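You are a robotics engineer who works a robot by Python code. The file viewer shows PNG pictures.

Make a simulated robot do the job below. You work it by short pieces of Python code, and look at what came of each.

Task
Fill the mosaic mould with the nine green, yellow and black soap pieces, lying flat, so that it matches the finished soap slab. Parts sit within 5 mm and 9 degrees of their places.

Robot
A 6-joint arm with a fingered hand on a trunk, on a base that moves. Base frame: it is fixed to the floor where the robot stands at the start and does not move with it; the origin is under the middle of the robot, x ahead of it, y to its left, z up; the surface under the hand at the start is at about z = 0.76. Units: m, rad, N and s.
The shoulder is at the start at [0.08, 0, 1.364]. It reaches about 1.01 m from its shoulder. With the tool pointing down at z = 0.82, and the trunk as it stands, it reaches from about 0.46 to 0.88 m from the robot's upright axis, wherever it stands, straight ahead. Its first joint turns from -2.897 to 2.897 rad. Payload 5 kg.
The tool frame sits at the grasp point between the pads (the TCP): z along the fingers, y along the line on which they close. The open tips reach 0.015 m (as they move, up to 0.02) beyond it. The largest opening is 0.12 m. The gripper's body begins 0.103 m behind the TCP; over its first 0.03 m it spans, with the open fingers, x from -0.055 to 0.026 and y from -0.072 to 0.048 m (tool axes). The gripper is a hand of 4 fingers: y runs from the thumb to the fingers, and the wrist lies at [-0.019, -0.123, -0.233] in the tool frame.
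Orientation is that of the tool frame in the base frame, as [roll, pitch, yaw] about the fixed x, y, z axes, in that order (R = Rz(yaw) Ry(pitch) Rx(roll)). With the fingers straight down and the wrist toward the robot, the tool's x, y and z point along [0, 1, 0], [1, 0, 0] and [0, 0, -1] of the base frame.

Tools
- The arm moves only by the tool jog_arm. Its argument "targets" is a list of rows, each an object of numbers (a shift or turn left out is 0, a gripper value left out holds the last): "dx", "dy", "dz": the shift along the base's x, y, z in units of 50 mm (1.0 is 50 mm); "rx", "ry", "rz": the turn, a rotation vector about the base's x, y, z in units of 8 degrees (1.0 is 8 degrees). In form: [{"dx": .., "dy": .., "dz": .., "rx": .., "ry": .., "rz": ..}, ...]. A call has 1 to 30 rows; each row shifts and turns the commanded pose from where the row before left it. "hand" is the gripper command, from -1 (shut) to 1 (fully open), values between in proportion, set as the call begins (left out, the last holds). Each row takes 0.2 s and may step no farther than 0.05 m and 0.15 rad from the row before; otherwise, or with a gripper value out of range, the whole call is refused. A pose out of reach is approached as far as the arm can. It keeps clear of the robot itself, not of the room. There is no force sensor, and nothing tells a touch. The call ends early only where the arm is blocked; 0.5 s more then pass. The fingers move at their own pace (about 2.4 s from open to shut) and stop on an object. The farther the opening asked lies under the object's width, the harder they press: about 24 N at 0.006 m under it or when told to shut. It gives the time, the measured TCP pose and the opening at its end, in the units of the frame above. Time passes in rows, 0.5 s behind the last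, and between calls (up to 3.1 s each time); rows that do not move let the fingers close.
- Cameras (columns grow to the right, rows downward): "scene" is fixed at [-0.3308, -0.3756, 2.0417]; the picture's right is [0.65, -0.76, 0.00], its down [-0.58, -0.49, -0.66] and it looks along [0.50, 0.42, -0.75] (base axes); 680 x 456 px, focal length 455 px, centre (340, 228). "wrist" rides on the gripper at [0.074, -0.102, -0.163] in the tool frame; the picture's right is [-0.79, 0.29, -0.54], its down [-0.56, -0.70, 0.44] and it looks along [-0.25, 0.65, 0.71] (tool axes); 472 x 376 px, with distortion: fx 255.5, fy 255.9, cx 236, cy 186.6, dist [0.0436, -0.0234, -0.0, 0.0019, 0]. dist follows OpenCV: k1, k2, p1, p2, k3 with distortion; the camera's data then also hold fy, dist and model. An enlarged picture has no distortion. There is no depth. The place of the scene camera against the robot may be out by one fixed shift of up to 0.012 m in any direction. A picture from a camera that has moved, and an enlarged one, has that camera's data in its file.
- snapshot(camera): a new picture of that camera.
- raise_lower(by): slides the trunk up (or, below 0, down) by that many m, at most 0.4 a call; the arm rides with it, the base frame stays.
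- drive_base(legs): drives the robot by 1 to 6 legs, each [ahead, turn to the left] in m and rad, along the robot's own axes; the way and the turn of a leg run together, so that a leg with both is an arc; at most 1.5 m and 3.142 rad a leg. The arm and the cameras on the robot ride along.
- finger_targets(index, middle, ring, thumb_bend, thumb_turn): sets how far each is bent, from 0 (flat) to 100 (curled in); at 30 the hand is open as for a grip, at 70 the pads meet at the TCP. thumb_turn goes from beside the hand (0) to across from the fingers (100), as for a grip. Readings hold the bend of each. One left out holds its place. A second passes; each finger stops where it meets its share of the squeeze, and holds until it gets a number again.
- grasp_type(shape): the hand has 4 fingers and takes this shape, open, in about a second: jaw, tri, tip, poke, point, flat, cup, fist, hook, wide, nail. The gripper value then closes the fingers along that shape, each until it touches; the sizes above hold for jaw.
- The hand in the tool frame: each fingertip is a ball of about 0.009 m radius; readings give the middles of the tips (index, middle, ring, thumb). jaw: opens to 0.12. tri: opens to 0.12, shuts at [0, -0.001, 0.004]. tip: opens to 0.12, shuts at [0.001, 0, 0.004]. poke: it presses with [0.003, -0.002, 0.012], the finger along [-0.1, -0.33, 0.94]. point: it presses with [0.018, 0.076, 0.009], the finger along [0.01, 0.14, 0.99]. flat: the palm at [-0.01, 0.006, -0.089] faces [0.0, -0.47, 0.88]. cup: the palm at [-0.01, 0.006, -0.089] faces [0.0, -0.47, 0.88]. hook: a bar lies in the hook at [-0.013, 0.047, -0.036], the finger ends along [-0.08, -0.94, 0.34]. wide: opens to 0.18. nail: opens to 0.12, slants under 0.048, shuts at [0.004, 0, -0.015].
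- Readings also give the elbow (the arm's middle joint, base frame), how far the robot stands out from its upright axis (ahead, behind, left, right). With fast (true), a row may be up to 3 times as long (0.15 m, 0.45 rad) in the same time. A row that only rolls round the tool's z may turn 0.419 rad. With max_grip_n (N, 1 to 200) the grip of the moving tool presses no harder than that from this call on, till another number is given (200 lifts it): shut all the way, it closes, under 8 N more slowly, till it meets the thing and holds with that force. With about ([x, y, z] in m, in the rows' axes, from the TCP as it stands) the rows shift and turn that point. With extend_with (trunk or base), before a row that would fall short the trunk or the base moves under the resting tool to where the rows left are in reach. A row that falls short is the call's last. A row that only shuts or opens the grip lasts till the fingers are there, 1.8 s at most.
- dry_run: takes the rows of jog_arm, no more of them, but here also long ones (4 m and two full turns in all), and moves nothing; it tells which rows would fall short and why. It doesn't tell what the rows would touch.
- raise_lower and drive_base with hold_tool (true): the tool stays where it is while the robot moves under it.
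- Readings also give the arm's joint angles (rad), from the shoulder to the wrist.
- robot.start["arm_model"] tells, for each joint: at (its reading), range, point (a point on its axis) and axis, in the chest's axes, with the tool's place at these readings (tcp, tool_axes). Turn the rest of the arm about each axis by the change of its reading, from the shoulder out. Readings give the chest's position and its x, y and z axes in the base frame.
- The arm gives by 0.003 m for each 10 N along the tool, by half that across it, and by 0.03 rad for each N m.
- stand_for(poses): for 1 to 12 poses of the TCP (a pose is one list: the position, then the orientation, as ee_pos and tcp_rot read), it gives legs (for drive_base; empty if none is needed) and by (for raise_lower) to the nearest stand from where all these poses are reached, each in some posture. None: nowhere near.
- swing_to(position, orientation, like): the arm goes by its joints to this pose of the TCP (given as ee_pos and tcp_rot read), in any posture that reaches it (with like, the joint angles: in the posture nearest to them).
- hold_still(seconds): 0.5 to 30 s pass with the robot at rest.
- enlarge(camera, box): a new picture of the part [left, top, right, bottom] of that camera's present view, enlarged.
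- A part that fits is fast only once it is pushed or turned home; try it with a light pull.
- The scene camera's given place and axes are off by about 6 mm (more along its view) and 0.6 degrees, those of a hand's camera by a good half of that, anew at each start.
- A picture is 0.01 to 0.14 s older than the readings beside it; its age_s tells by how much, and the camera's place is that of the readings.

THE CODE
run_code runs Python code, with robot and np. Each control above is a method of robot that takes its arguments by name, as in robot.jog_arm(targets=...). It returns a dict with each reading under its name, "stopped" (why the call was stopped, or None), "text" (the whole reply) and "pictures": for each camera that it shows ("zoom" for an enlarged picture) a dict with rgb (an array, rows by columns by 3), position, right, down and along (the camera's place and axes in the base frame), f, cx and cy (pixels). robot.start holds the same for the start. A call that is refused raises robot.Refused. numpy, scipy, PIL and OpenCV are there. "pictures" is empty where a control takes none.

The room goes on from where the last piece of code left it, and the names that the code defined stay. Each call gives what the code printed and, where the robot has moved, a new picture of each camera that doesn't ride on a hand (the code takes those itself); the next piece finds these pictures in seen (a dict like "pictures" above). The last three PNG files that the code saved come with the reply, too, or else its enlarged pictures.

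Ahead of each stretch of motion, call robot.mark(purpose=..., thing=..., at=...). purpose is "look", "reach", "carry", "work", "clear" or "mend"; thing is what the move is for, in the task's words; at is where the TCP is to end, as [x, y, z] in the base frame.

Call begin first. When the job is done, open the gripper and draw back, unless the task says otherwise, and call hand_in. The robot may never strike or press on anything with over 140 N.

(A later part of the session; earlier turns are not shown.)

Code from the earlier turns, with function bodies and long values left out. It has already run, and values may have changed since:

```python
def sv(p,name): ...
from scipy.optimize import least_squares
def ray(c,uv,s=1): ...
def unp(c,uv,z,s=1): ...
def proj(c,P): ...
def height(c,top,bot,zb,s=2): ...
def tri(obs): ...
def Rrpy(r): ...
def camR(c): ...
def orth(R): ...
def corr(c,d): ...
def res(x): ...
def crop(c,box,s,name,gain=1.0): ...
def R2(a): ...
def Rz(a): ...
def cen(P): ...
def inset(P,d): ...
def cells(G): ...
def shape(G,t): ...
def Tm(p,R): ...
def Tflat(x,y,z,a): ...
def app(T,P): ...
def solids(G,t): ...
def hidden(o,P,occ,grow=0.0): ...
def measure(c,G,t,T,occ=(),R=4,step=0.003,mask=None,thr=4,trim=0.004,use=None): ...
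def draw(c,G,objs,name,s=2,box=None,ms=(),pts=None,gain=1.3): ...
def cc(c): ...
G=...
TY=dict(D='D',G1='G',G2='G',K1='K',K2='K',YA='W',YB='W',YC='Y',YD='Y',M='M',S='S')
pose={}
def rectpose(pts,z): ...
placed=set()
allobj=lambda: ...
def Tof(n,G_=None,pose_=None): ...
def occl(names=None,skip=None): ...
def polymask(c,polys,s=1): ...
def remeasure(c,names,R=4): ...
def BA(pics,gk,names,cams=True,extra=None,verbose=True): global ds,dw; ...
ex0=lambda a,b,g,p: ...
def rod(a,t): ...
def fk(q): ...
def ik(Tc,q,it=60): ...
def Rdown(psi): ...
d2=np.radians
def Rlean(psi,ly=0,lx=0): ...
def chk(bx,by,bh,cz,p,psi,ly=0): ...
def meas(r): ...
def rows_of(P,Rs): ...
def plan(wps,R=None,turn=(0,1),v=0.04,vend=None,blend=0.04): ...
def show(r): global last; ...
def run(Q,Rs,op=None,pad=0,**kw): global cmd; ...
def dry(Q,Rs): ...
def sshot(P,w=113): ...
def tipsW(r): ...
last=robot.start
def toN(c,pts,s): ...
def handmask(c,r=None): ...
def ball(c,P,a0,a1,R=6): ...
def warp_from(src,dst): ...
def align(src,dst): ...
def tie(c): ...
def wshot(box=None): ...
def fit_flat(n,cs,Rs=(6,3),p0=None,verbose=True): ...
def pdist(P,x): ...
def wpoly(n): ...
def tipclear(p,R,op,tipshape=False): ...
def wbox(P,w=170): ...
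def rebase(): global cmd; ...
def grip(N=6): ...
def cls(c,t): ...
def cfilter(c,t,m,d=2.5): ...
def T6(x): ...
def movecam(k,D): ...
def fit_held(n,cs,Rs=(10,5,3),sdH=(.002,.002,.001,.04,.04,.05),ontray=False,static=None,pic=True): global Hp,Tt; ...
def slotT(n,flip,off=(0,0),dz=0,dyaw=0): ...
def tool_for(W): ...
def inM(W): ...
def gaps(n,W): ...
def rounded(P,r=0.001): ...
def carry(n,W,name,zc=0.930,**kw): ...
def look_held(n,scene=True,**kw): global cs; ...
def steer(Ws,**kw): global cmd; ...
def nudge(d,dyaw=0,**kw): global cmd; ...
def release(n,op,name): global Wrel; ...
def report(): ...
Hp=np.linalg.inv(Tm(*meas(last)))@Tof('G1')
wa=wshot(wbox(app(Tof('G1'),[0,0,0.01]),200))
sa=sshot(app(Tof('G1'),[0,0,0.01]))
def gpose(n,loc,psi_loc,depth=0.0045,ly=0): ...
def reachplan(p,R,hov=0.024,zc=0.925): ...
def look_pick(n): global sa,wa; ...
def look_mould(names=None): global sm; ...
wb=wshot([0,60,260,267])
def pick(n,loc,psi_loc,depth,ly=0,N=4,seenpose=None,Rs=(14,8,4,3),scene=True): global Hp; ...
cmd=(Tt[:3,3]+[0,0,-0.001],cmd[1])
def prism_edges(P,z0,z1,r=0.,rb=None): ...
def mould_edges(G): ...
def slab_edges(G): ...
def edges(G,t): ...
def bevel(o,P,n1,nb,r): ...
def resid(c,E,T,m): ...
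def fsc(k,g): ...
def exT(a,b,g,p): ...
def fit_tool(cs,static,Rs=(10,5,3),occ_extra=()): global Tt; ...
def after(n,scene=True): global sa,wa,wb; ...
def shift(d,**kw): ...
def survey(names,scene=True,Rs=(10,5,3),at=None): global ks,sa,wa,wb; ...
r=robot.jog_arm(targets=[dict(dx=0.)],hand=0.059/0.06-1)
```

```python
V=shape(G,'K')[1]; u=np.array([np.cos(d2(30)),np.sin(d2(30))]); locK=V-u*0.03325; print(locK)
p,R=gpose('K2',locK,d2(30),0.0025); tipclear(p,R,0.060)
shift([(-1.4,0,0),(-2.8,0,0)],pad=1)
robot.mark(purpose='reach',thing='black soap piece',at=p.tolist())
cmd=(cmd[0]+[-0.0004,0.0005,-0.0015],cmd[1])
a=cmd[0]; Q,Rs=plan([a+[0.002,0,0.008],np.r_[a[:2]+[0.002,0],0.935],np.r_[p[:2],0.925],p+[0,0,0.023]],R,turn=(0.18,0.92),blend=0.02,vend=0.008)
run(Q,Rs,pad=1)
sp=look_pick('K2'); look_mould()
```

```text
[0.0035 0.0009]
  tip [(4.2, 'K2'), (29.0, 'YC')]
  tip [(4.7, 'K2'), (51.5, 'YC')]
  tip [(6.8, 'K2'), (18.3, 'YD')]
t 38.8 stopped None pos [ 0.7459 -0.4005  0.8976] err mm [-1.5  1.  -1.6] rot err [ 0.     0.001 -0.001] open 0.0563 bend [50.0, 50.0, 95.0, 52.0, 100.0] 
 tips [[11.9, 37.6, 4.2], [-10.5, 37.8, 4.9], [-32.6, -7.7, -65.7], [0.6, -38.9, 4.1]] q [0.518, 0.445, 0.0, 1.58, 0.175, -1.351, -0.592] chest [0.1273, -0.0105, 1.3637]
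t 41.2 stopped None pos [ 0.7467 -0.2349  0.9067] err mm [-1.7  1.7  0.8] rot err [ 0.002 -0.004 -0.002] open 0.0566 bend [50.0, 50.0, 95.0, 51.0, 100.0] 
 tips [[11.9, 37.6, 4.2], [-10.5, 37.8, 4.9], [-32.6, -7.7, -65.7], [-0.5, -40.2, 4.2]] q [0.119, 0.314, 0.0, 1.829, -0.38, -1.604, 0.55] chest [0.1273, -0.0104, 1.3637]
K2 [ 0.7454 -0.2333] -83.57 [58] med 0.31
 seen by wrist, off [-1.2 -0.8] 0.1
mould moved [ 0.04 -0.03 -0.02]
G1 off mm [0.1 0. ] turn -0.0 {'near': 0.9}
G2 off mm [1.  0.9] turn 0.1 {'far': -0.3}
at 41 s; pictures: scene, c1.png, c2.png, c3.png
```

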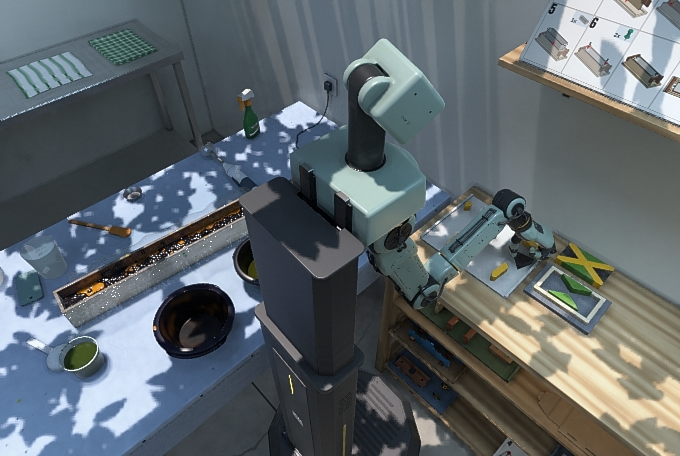

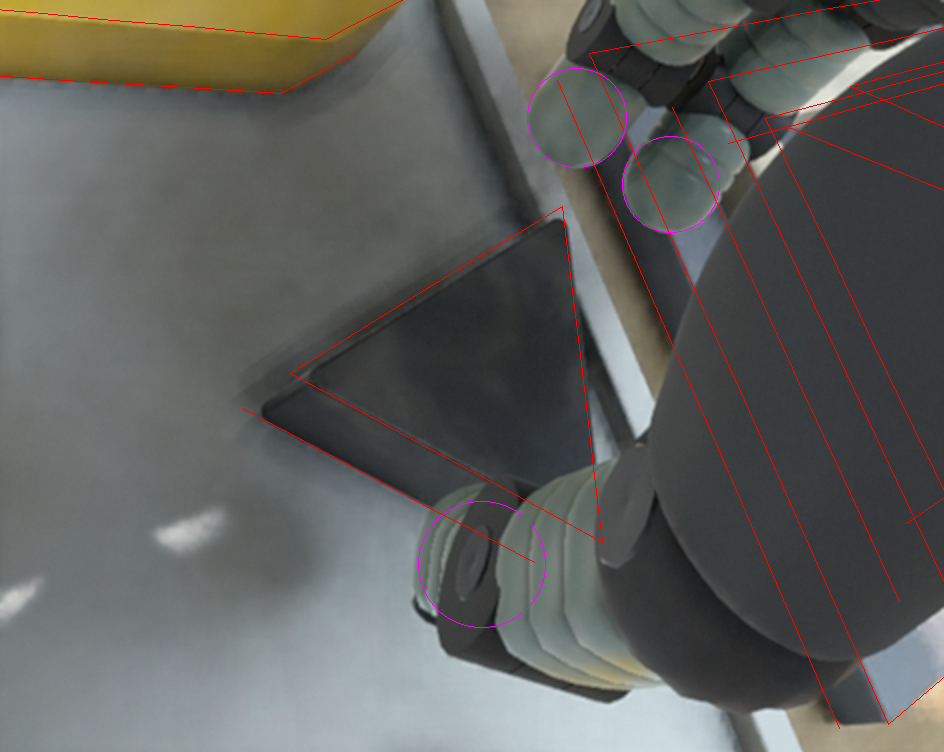

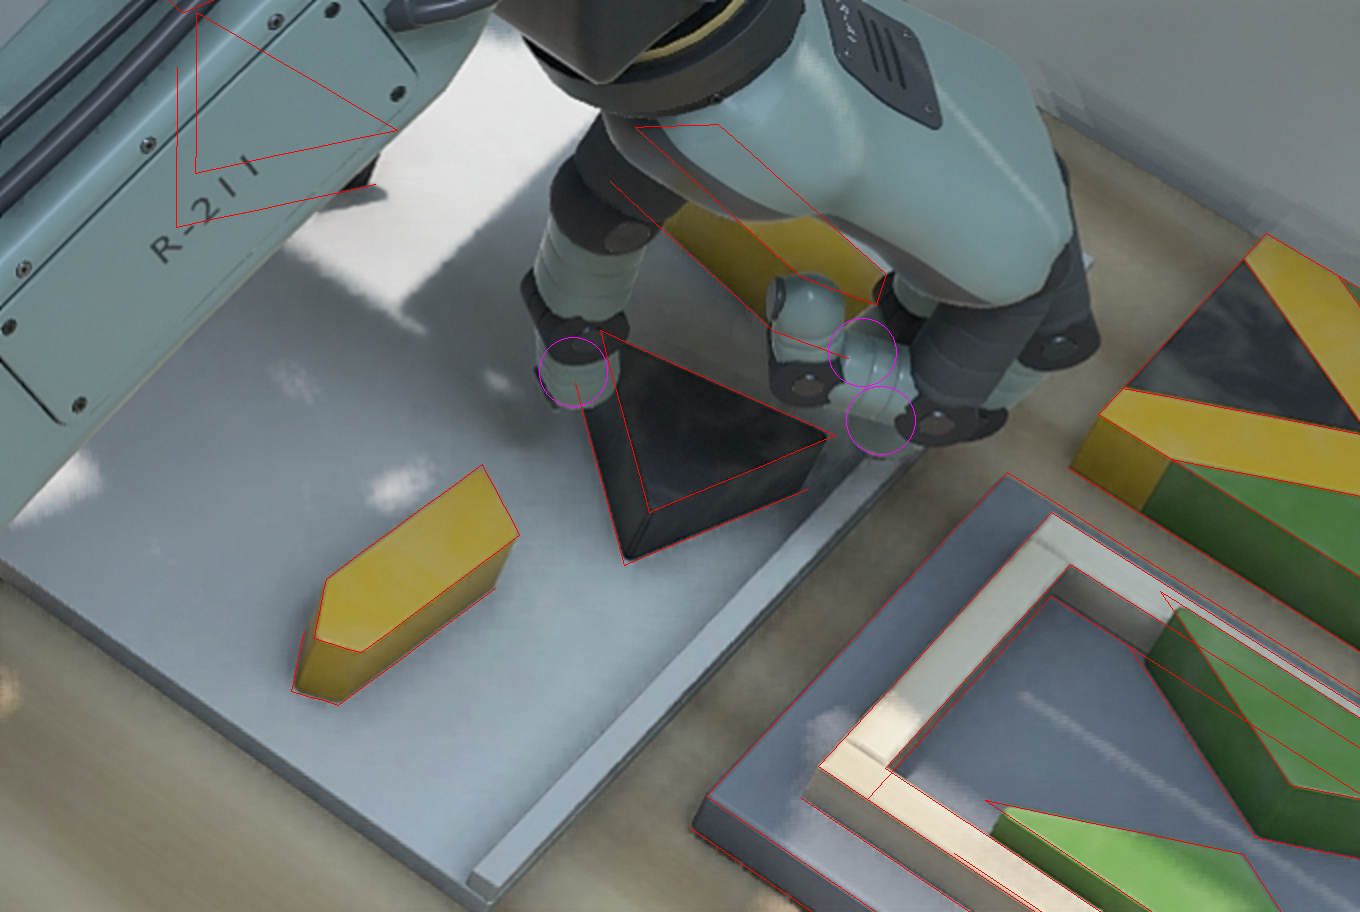

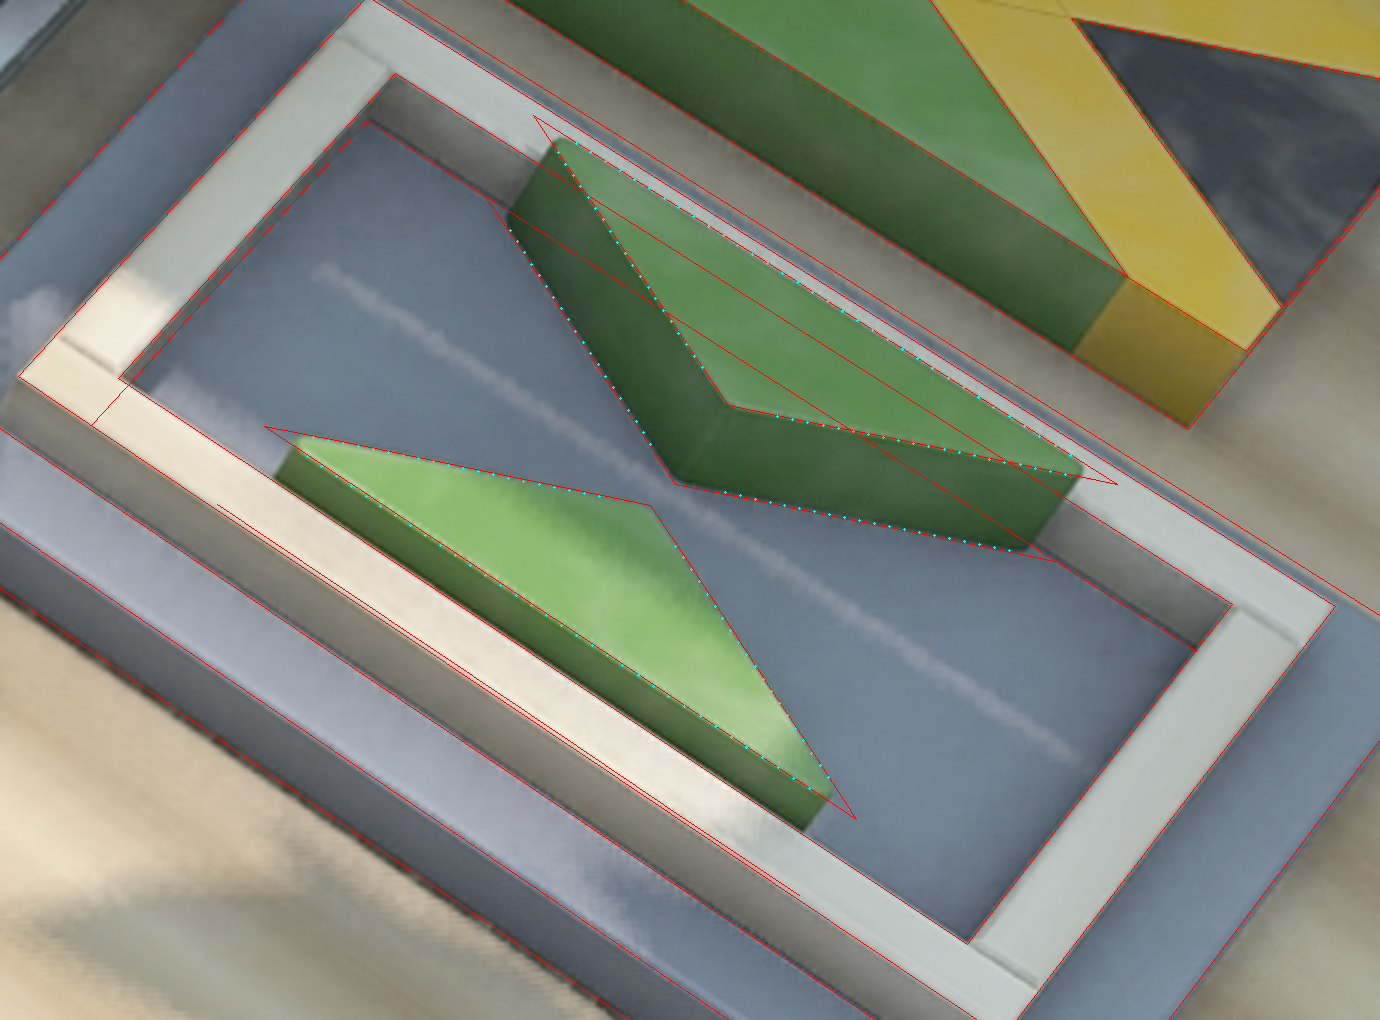

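```python
pick('K2',locK,d2(30),0.0028,seenpose=sp)
print(app(np.linalg.inv(Hp),np.array(last['fingertips']))*1000)
```

```text
t 42.2 stopped None pos [ 0.7486 -0.2383  0.8825] err mm [ 1.4 -0.9 -0.1] rot err [ 0.004 -0.002 -0.004] open 0.0566 bend [50.0, 50.0, 95.0, 51.0, 100.0] 
 tips [[11.9, 37.6, 4.2], [-10.5, 37.8, 4.9], [-32.6, -7.7, -65.7], [-0.5, -40.2, 4.2]] q [0.126, 0.295, 0.0, 1.78, -0.375, -1.539, 0.569] chest [0.1272, -0.0105, 1.3637]
t 43.5 stopped None pos [ 0.7487 -0.2381  0.8824] err mm [ 1.5 -0.7 -0.2] rot err [ 0.002 -0.004 -0.004] open 0.0353 bend [61.0, 61.0, 95.0, 55.0, 100.0] 
 tips [[11.6, 22.4, 5.3], [-10.9, 21.1, 5.1], [-32.6, -7.7, -65.7], [-1.1, -36.1, 4.1]] q [0.126, 0.295, 0.0, 1.78, -0.377, -1.539, 0.569] chest [0.1273, -0.0105, 1.3636]
tool corr [ 0.4  0.2 -0.3  0.2 -0.3 -0.5] in-hand change mm [-1.9 -0.6  0.6] deg [-0.3  1.4  1.3] sd [0.29 0.14 0.4 ] [0.47 0.41 0.28] [(49, 0.31), (31, 0.35), (105, 0.27), (0, 0)]
 piece [ 0.744  -0.2298  0.8586] rpy [ -0.3   1.4 -82.3]
 gaps ({'left': -129.9}, 'low', np.float64(-9.2)) in mould frame [ 13.3 170.8  -8.3]
[[ 22.5538  24.7994  19.4767]
 [ 32.1386   4.402   19.7123]
 [ 15.6083 -29.0219  89.8733]
 [-22.8163 -14.2712  19.3267]]
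at 43 s; pictures: scene, c1.png, c2.png
```

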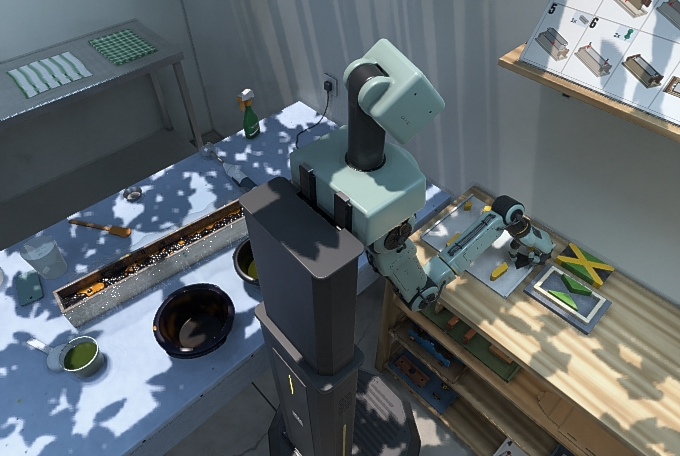

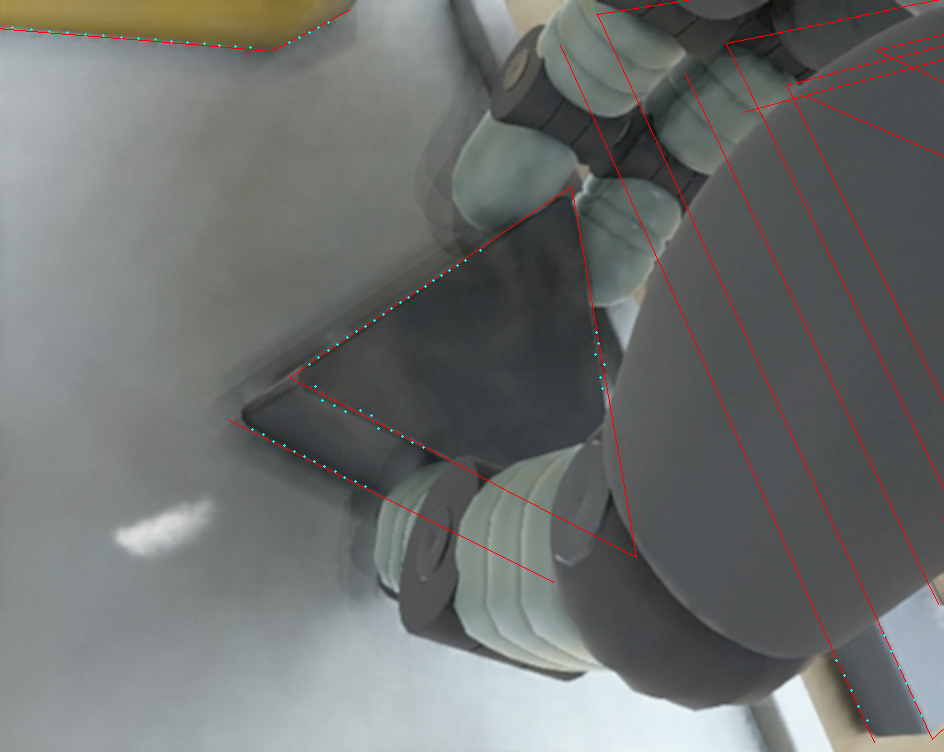

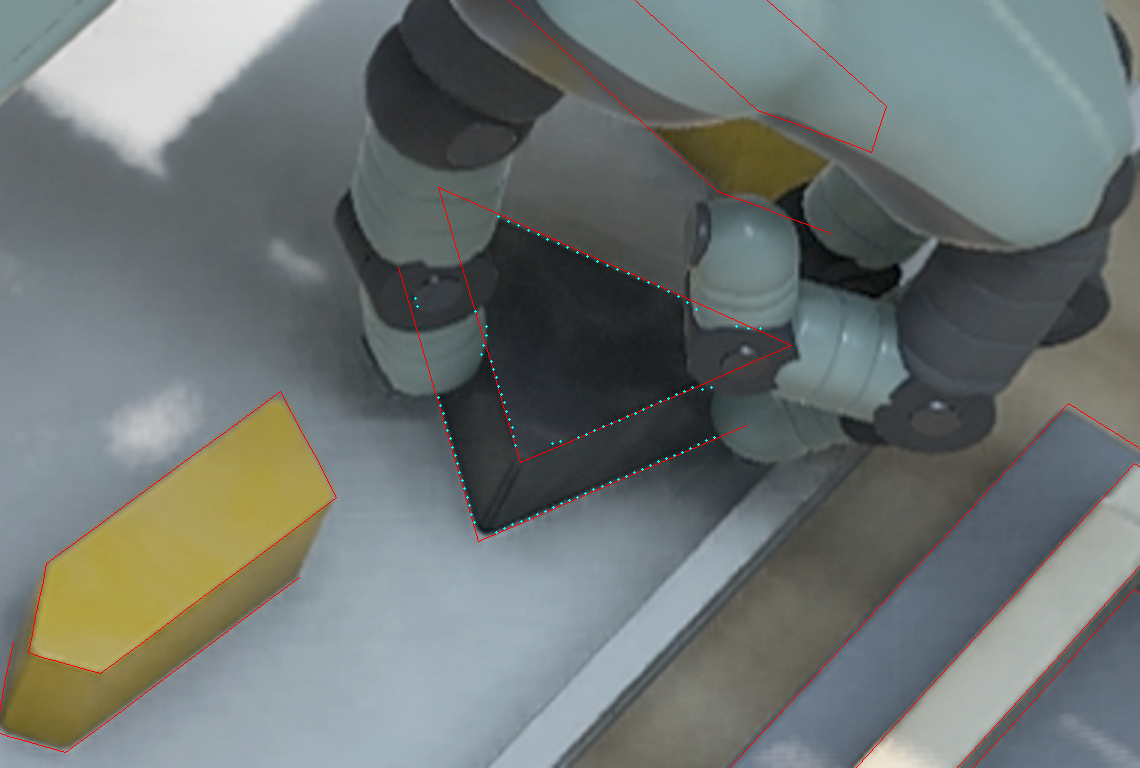

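```python
cmd=(Tt[:3,3].copy(),Tt[:3,:3].copy())
carry('K2',slotT('K2',False,off=(0.0005,-0.002),dz=0.020),'black soap piece',zc=0.925,pad=1)
look_held('K2',sdH=(.001,.001,.001,.02,.02,.02)); print(app(np.linalg.inv(Hp),np.array(last['fingertips']))*1000, cen(cells(G)['K']))
```

```text
13 rows
t 46.7 stopped None pos [ 0.7283 -0.3401  0.9108] err mm [ 0.2  0.3 -0.4] rot err [-0.007 -0.003  0.001] open 0.024 bend [65.0, 67.0, 100.0, 52.0, 100.0] 
 tips [[11.7, 13.1, 6.3], [-12.1, 12.3, 6.4], [-32.9, -7.0, -74.9], [0.1, -42.2, 3.8]] q [0.6, 0.522, 0.0, 1.492, 0.602, -1.67, -0.983] chest [0.1273, -0.0107, 1.3636]
tool corr [ 0.1 -0.1 -0.   0.1 -0.2 -1. ] in-hand change mm [0.8 1.8 0. ] deg [-0.3 -0.6 -0.3] sd [0.48 0.27 0.67] [0.82 0.8  0.63] [(29, 0.26), (121, 0.4), (33, 1.65), (0, 0)]
 piece [ 0.7208 -0.3416  0.8865] rpy [-0.8 -0.8 -6.1]
 gaps ({'left': 0.7}, 'low', np.float64(18.9)) in mould frame [ 1.6 57.2 19.6]
[[ 13.4341  18.6975  18.2099]
 [ 24.1841  -2.5498  17.9229]
 [ 16.3141 -31.2658  98.7207]
 [-29.49   -18.1035  19.6607]] [0.     0.0573]
at 47 s; pictures: scene, c1.png, c2.png
```

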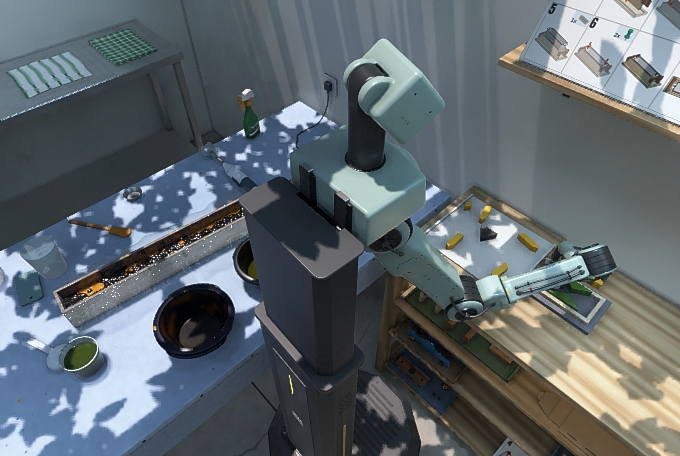

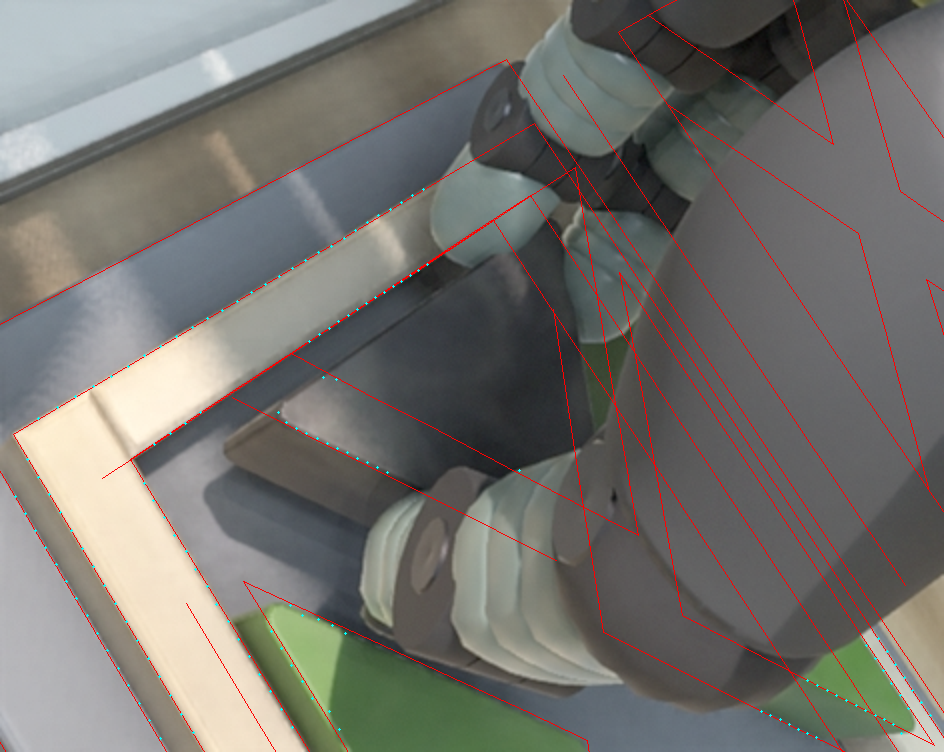

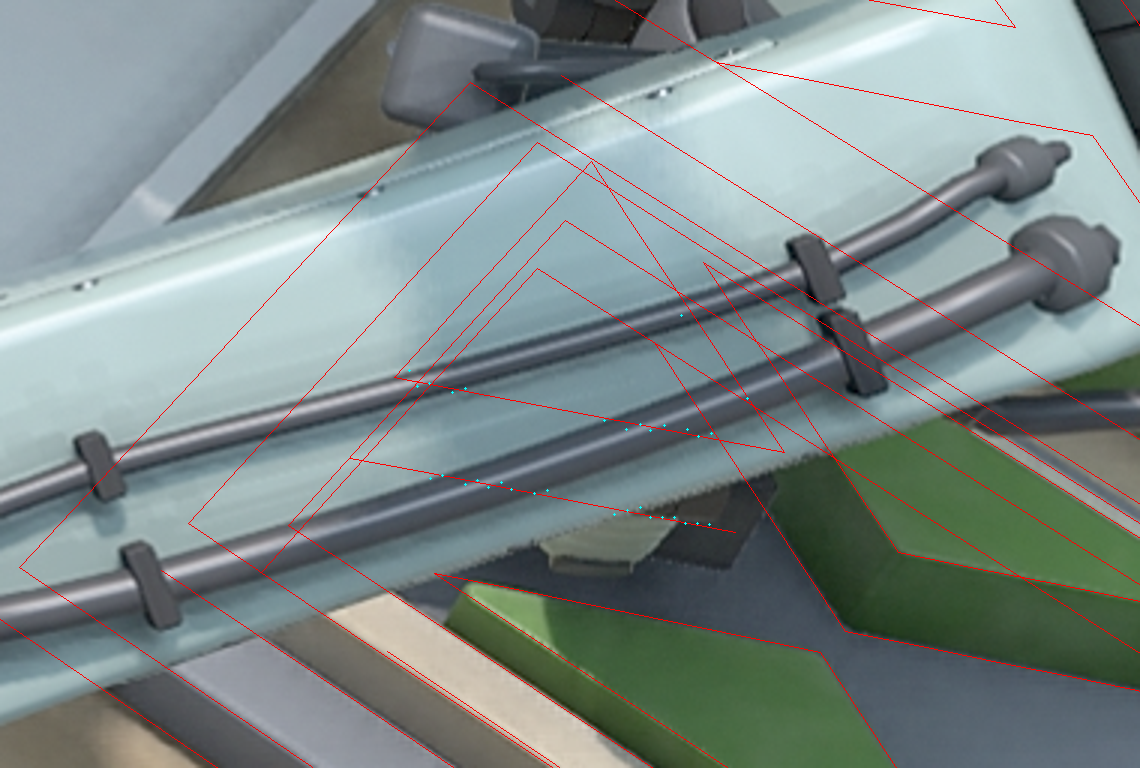

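```python
def guess_from_thumb(Hold,tips_old):
    d=np.array(last['fingertips'])[3]-np.array(tips_old)[3]; return T6([0,d[1],0,0,0,0])@Hold
Hp=T6([-0.001,-0.0075,0,0,0,0])@Hp
look_held('K2',scene=False,Rs=(12,6,4,3),sdH=(.003,.003,.001,.04,.04,.04)); print(app(np.linalg.inv(Hp),np.array(last['fingertips']))*1000)
z=wshot(wbox(app(Tt@Hp,[0,0,0.015]),120)); k=movecam(cc(z),Tt@np.linalg.inv(Tm(*meas(last)))); draw(k,G,[('K',Tt@Hp)],'c2.png',s=2,gain=2.0,pts=app(Tt,np.array(last['fingertips'])[[0,1,3]]))
```

```text
tool corr [ 0.2 -0.1 -0.1  0.2 -0.1 -1. ] in-hand change mm [-1.6  0.4 -0.4] deg [1.1 0.5 0.8] sd [0.61 0.32 0.9 ] [1.32 0.99 1.03] [(44, 0.18), (149, 0.39)]
 piece [ 0.7125 -0.3444  0.8861] rpy [ 0.3 -0.3 -5.3]
 gaps ({'left': 4.1}, 'low', np.float64(18.9)) in mould frame [-6.3 53.5 19.1]
[[ 21.469   22.4839  18.4887]
 [ 31.9306   1.0922  18.6881]
 [ 23.0084 -25.9973  99.937 ]
 [-21.9627 -13.7024  20.2616]]
at 47 s; pictures: c1.png, c2.png
```

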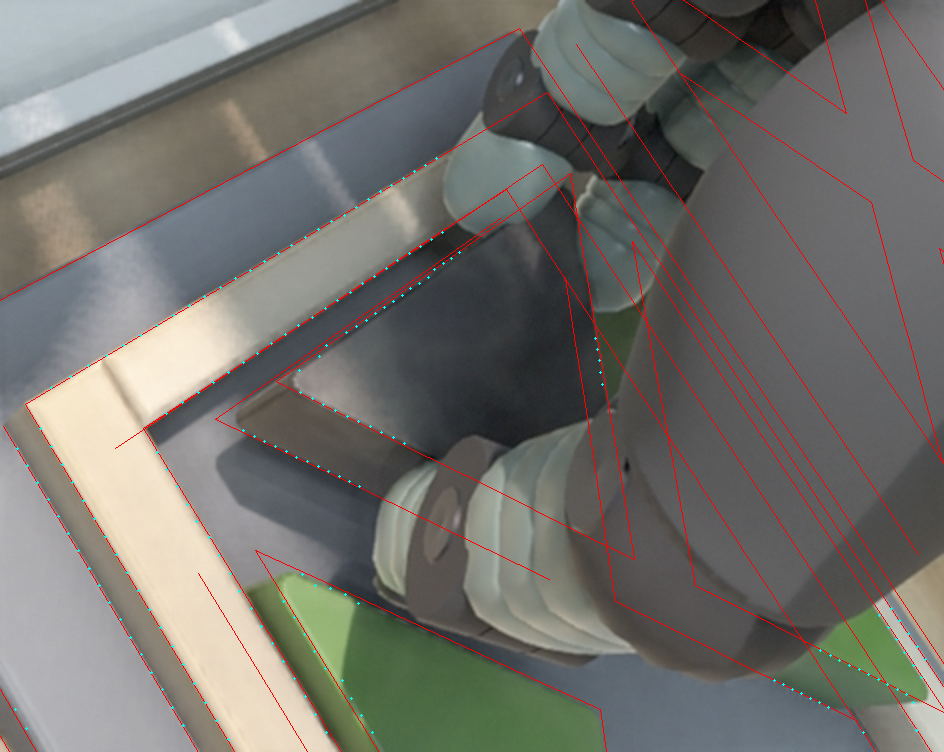

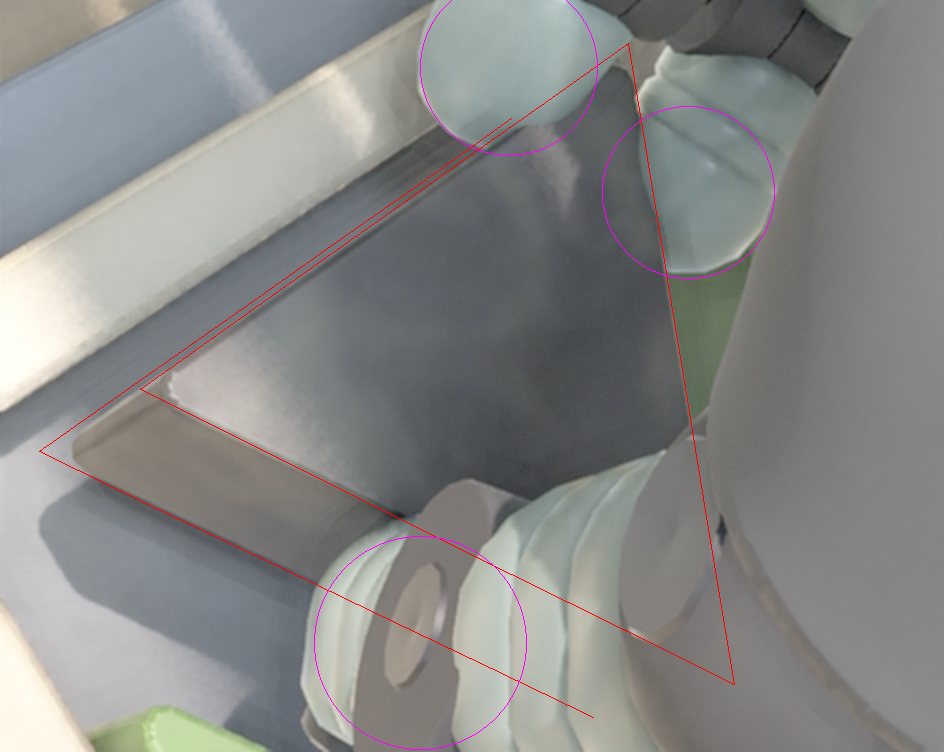

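```python
tips_old=last['fingertips']
steer([slotT('K2',False,off=o,dz=z) for o,z in [((-0.003,-0.003),0.0195),((0.0,-0.002),0.018),((0.0003,-0.002),0.013),((0.0003,-0.0015),0.009)]],pad=2,max_grip_n=1.5)
Hp=guess_from_thumb(Hp,tips_old)
look_held('K2',scene=False,Rs=(12,6,4,3),sdH=(.002,.002,.0007,.02,.02,.03)); print(app(np.linalg.inv(Hp),np.array(last['fingertips']))*1000)
```

```text
t 48.3 stopped None pos [ 0.7348 -0.3399  0.9014] err mm [-0.3 -1.4  0.7] rot err [0.001 0.001 0.002] open 0.0252 bend [65.0, 67.0, 97.0, 54.0, 100.0] 
 tips [[12.7, 13.7, 6.5], [-10.3, 12.7, 5.6], [-32.9, -8.9, -69.3], [0.1, -42.2, 3.8]] q [0.588, 0.524, 0.0, 1.464, 0.585, -1.641, -0.983] chest [0.1274, -0.0106, 1.3636]
tool corr [ 0.7  0.4 -0.2  0.2 -0.1 -1. ] in-hand change mm [0.7 0.2 0.1] deg [-0.2  0.3 -0.7] sd [0.38 0.33 0.59] [1.01 0.78 0.47] [(55, 0.16), (132, 0.37)]
 piece [ 0.7196 -0.3434  0.877 ] rpy [-0.1  0.4 -6.4]
 gaps ({'left': 2.5}, 'low', np.float64(9.8)) in mould frame [ 0.7 55.3 10. ]
[[ 20.5702  23.6545  18.3752]
 [ 30.6911   2.991   19.5571]
 [ 20.6019 -27.1421  94.24  ]
 [-22.504  -14.1995  19.9711]]
at 48 s; pictures: scene, c1.png
```

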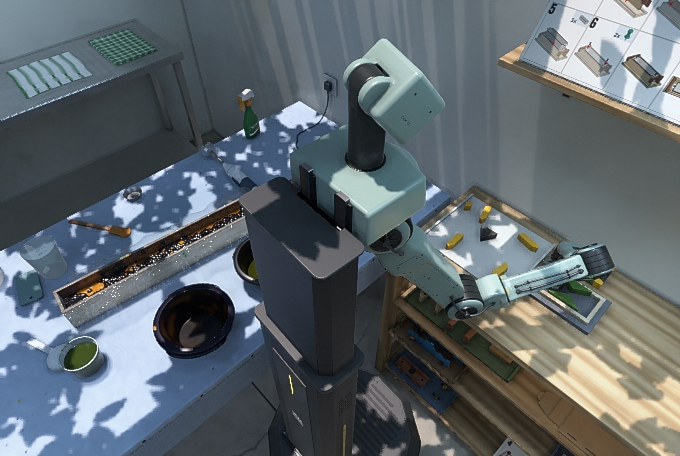

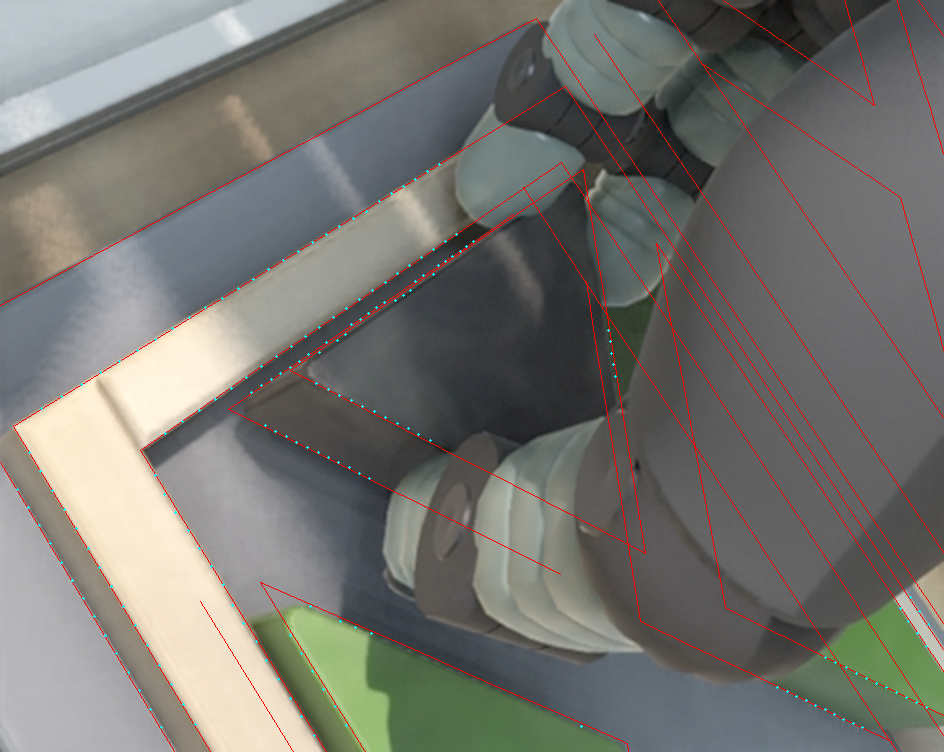

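```python
nudge([-0.4,2.5,-1.3],dyaw=0.4,pad=1)
look_held('K2',scene=False,Rs=(6,4,3),sdH=(.001,.001,.0007,.02,.02,.02),pic=False)
def release2(n,name,df=-7,dt=-5,tips=('index','middle'),thumb=None):
    global Wrel
    Wrel=Tt@Hp; robot.mark(purpose='clear',thing=name,at=(cmd[0]+[0,0,0.03]).tolist()); b=last['bend']
    kw={k:float(round((b[0]+b[1])/2 if len(tips)==2 else b[0])+df) for k in tips}
    r=robot.finger_targets(thumb_bend=float(thumb or b[3]+dt),**kw); show(r)
    placed.add(n); pose[n]=np.r_[Wrel[:2,3],np.arctan2(Wrel[1,0],Wrel[0,0])]
X=inM(Tt@Hp)[:3,3]*1000
if abs(X[0]-0.3)<1.2 and X[1]>56.8:
    release2('K2','black soap piece',df=-8,thumb=47); survey(['K2'],scene=False,at=app(Tof('K2'),[0,0,0.015]))
```

```text
t 49.0 stopped None pos [ 0.7347 -0.3365  0.9002] err mm [ 0.  -0.  -0.1] rot err [ 0. -0.  0.] open 0.0241 bend [65.0, 67.0, 97.0, 51.0, 100.0] 
 tips [[12.7, 13.7, 6.5], [-10.3, 12.7, 5.6], [-32.9, -8.9, -69.3], [0.1, -42.2, 3.8]] q [0.585, 0.522, 0.0, 1.464, 0.586, -1.641, -0.99] chest [0.1273, -0.0106, 1.3636]
tool corr [ 0.2  0.5 -0.1  0.2 -0.1 -1.4] in-hand change mm [-0.2 -0.1 -0.1] deg [ 0.1 -0.3  0.1] sd [0.47 0.47 0.62] [1.02 0.79 0.86] [(28, 0.07), (119, 0.52)]
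 piece [ 0.7198 -0.3407  0.8756] rpy [-0.   0.1 -5.8]
 gaps ({'left': -0.1}, 'low', np.float64(8.6)) in mould frame [ 0.6 58.   8.7]
t 50.3 stopped None pos [ 0.7348 -0.3365  0.9003] err mm [ 0.1 -0.   0. ] rot err [ 0. -0.  0.] open 0.0517 bend [63.0, 65.0, 97.0, 46.0, 100.0] 
 tips [[12.9, 17.2, 6.3], [-11.0, 16.4, 5.3], [-32.9, -8.9, -69.3], [-1.0, -48.3, 4.4]] q [0.585, 0.522, 0.0, 1.464, 0.586, -1.641, -0.99] chest [0.1273, -0.0105, 1.3637]
tool [ 0.7351 -0.3363  0.9003] corr [ 0.1  0.4  0.  -0.4  0.  -1.2] 381 0.15
G1 off mm [0.1 0. ] turn -0.0 {'near': 0.9}
G2 off mm [1.  0.9] turn 0.1 {'far': -0.3}
K2 off mm [ 1.7 -1.1] turn -0.5 {'left': 1.6}
at 50 s; pictures: scene, c1.png
```

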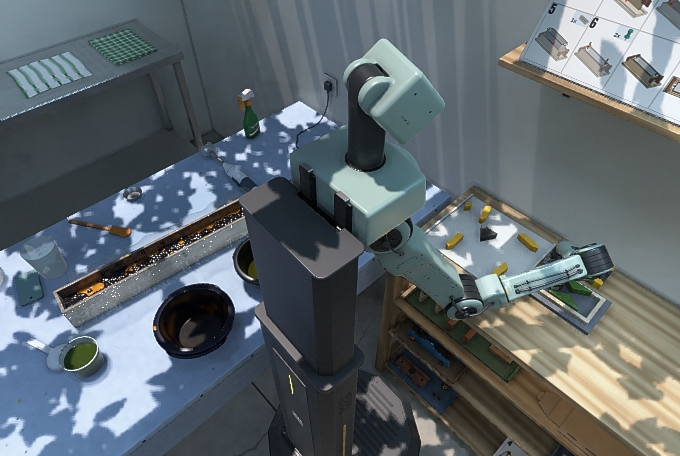

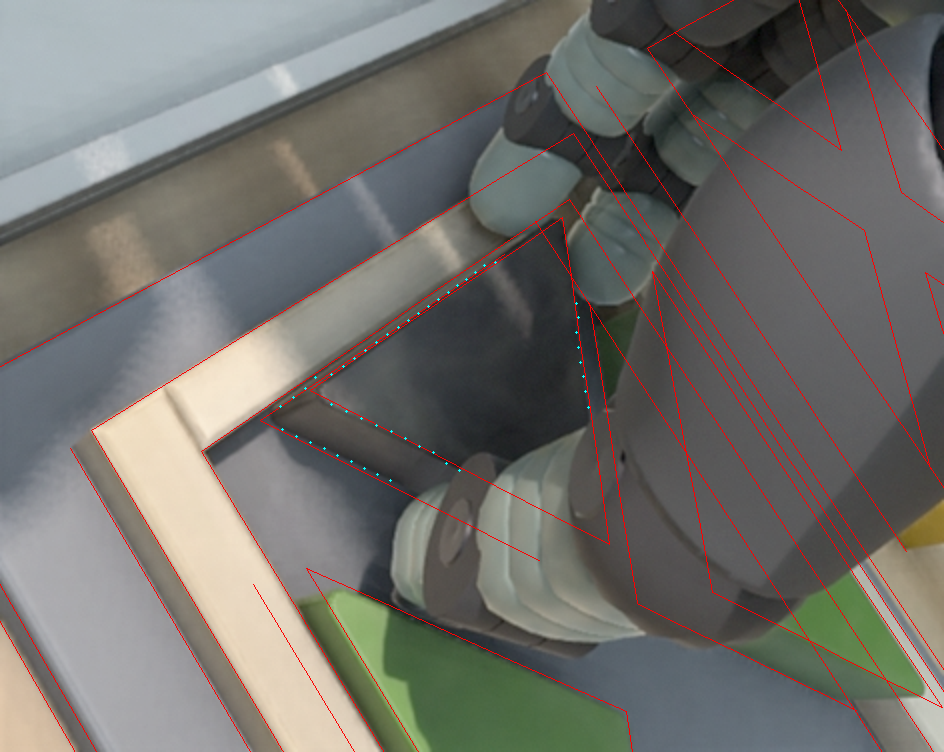

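```python
robot.mark(purpose='mend',thing='black soap piece',at=cmd[0].tolist())
r=robot.finger_targets(index=65.,middle=67.,thumb_bend=52.); show(r)
survey(['K2'],scene=False,at=app(Tof('K2'),[0,0,0.015]),Rs=(8,4,3))
print(app(np.linalg.inv(Tof('K2'))@Tt,np.array(last['fingertips']))*1000)
```

```text
t 51.2 stopped None pos [ 0.7345 -0.3367  0.9004] err mm [-0.2 -0.2  0.1] rot err [ 0.    -0.    -0.002] open 0.0454 bend [63.0, 66.0, 97.0, 51.0, 100.0] 
 tips [[13.1, 17.4, 6.3], [-10.8, 14.3, 4.8], [-32.9, -8.9, -69.3], [-0.7, -40.8, 4.4]] q [0.585, 0.522, 0.0, 1.464, 0.586, -1.641, -0.99] chest [0.1271, -0.0106, 1.3637]
tool [ 0.7349 -0.3365  0.9004] corr [ 0.1  0.4  0.1 -0.1 -0.3 -2.5] 438 0.17
G1 off mm [0.1 0. ] turn -0.0 {'near': 0.9}
G2 off mm [1.  0.9] turn 0.1 {'far': -0.3}
K2 off mm [2.2 0.5] turn 0.6 {'left': -0.1}
[[ 22.389   25.5312  27.2057]
 [ 30.8133   2.969   28.9514]
 [ 19.218  -27.1598 102.9464]
 [-22.5973 -13.9172  28.3659]]
at 51 s; pictures: scene, c1.png
```

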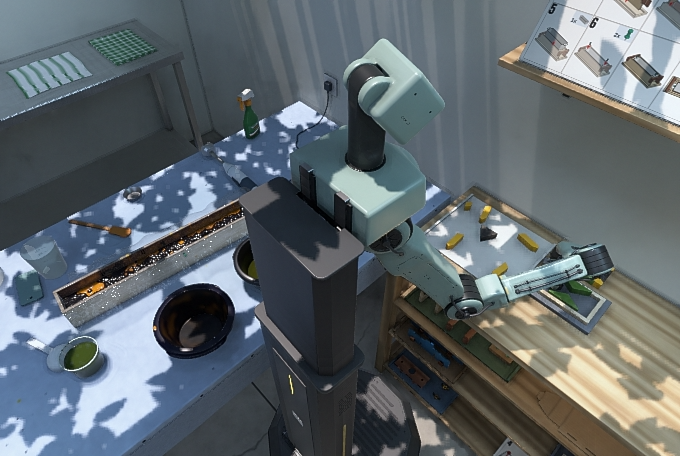

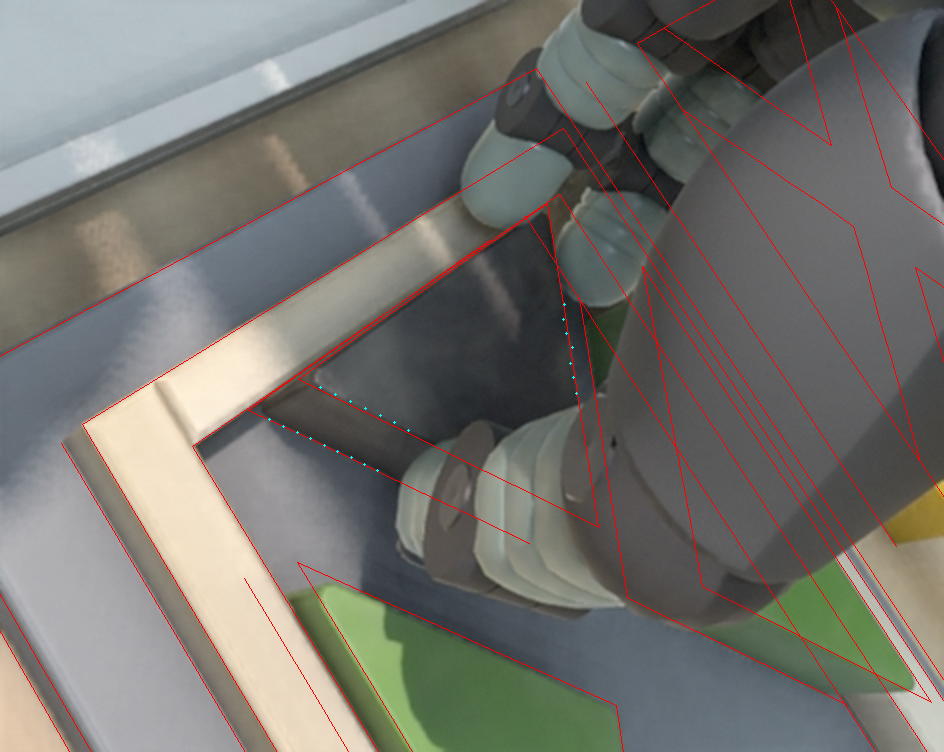

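```python
shift([(-2.3,0.2,0)],pad=1)
pose['K2'][:2]+=R2(pose['M'][2])@[-0.0018,0]
survey(['K2'],scene=False,at=app(Tof('K2'),[0,0,0.015]),Rs=(8,4,3))
z=wshot(wbox(app(Tof('K2'),[0,0.005,0.015]),120)); k=movecam(cc(z),Tt@np.linalg.inv(Tm(*meas(last)))); draw(k,G,[('K',Tof('K2'))],'c2.png',s=2,gain=2.0)
```

```text
t 51.7 stopped None pos [ 0.7329 -0.336   0.8998] err mm [ 0.5  0.  -0.5] rot err [-0.001 -0.004 -0.001] open 0.0441 bend [63.0, 66.0, 97.0, 52.0, 100.0] 
 tips [[13.1, 17.4, 6.3], [-11.1, 14.9, 4.8], [-32.9, -8.9, -69.3], [-0.6, -40.3, 4.1]] q [0.586, 0.517, 0.0, 1.473, 0.586, -1.644, -0.988] chest [0.1273, -0.0107, 1.3637]
tool [ 0.7332 -0.3362  0.9004] corr [-0.3  0.2 -0.6  0.2  0.7 -1.4] 406 0.15
G1 off mm [0.1 0. ] turn -0.0 {'near': 0.9}
G2 off mm [1.  0.9] turn 0.1 {'far': -0.3}
K2 off mm [1.8 0.9] turn 0.2 {'left': -0.3}
at 52 s; pictures: scene, c1.png, c2.png
```

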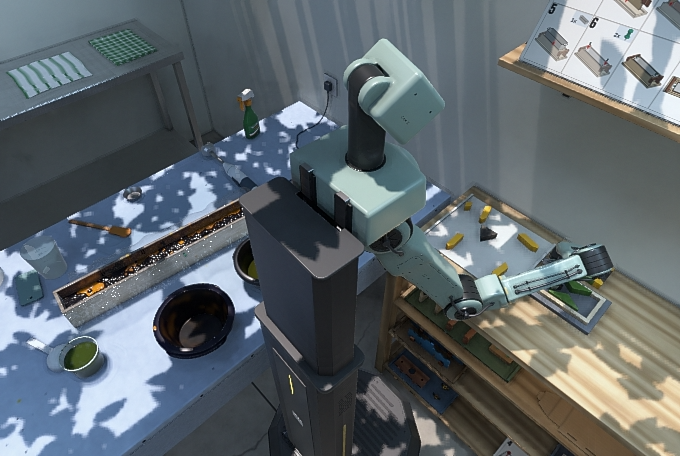

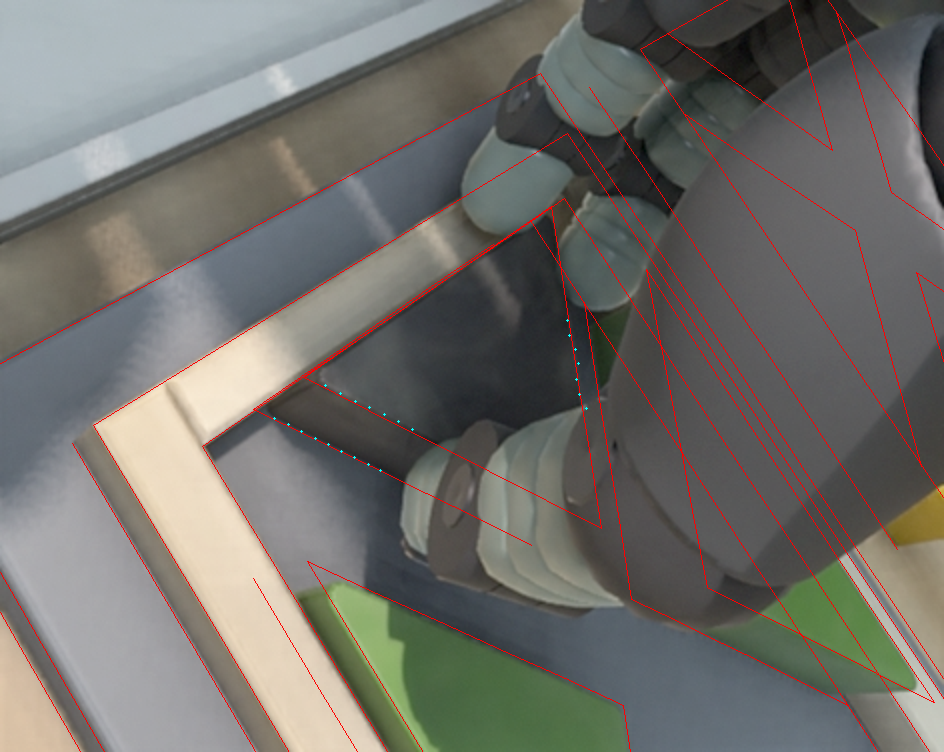

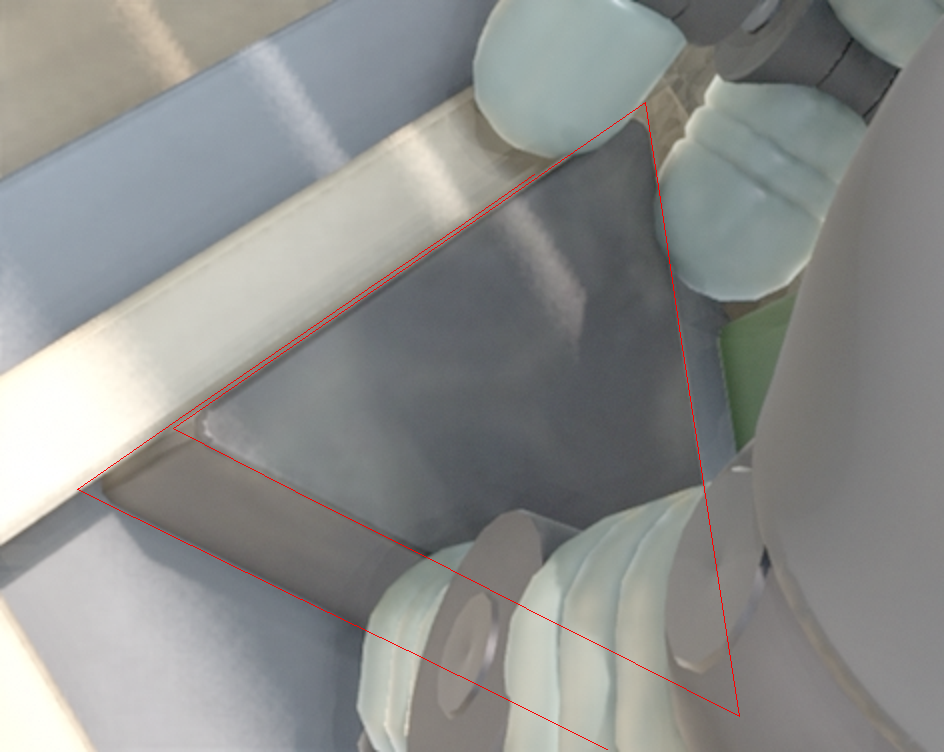

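```python
shift([(-2.0,-0.4,0)],pad=1)
pose['K2'][:2]+=R2(pose['M'][2])@[-0.001,0]
survey(['K2'],scene=False,at=app(Tof('K2'),[0,0,0.015]),Rs=(8,4,3))
```

```text
t 52.2 stopped None pos [ 0.7313 -0.337   0.9007] err mm [ 0.9 -0.8  0.4] rot err [-0.001 -0.004 -0.001] open 0.0443 bend [63.0, 66.0, 97.0, 52.0, 100.0] 
 tips [[13.1, 17.4, 6.3], [-11.1, 14.9, 4.8], [-32.9, -8.9, -69.3], [-0.6, -40.3, 4.1]] q [0.588, 0.513, 0.0, 1.478, 0.588, -1.648, -0.988] chest [0.1273, -0.0108, 1.3636]
tool [ 0.7313 -0.3361  0.9006] corr [ 0.8  0.4  0.1  0.3  0.6 -1.2] 400 0.16
G1 off mm [0.1 0. ] turn -0.0 {'near': 0.9}
G2 off mm [1.  0.9] turn 0.1 {'far': -0.3}
K2 off mm [0.1 0.9] turn 0.1 {'left': -0.2}
at 52 s; pictures: scene, c1.png
```

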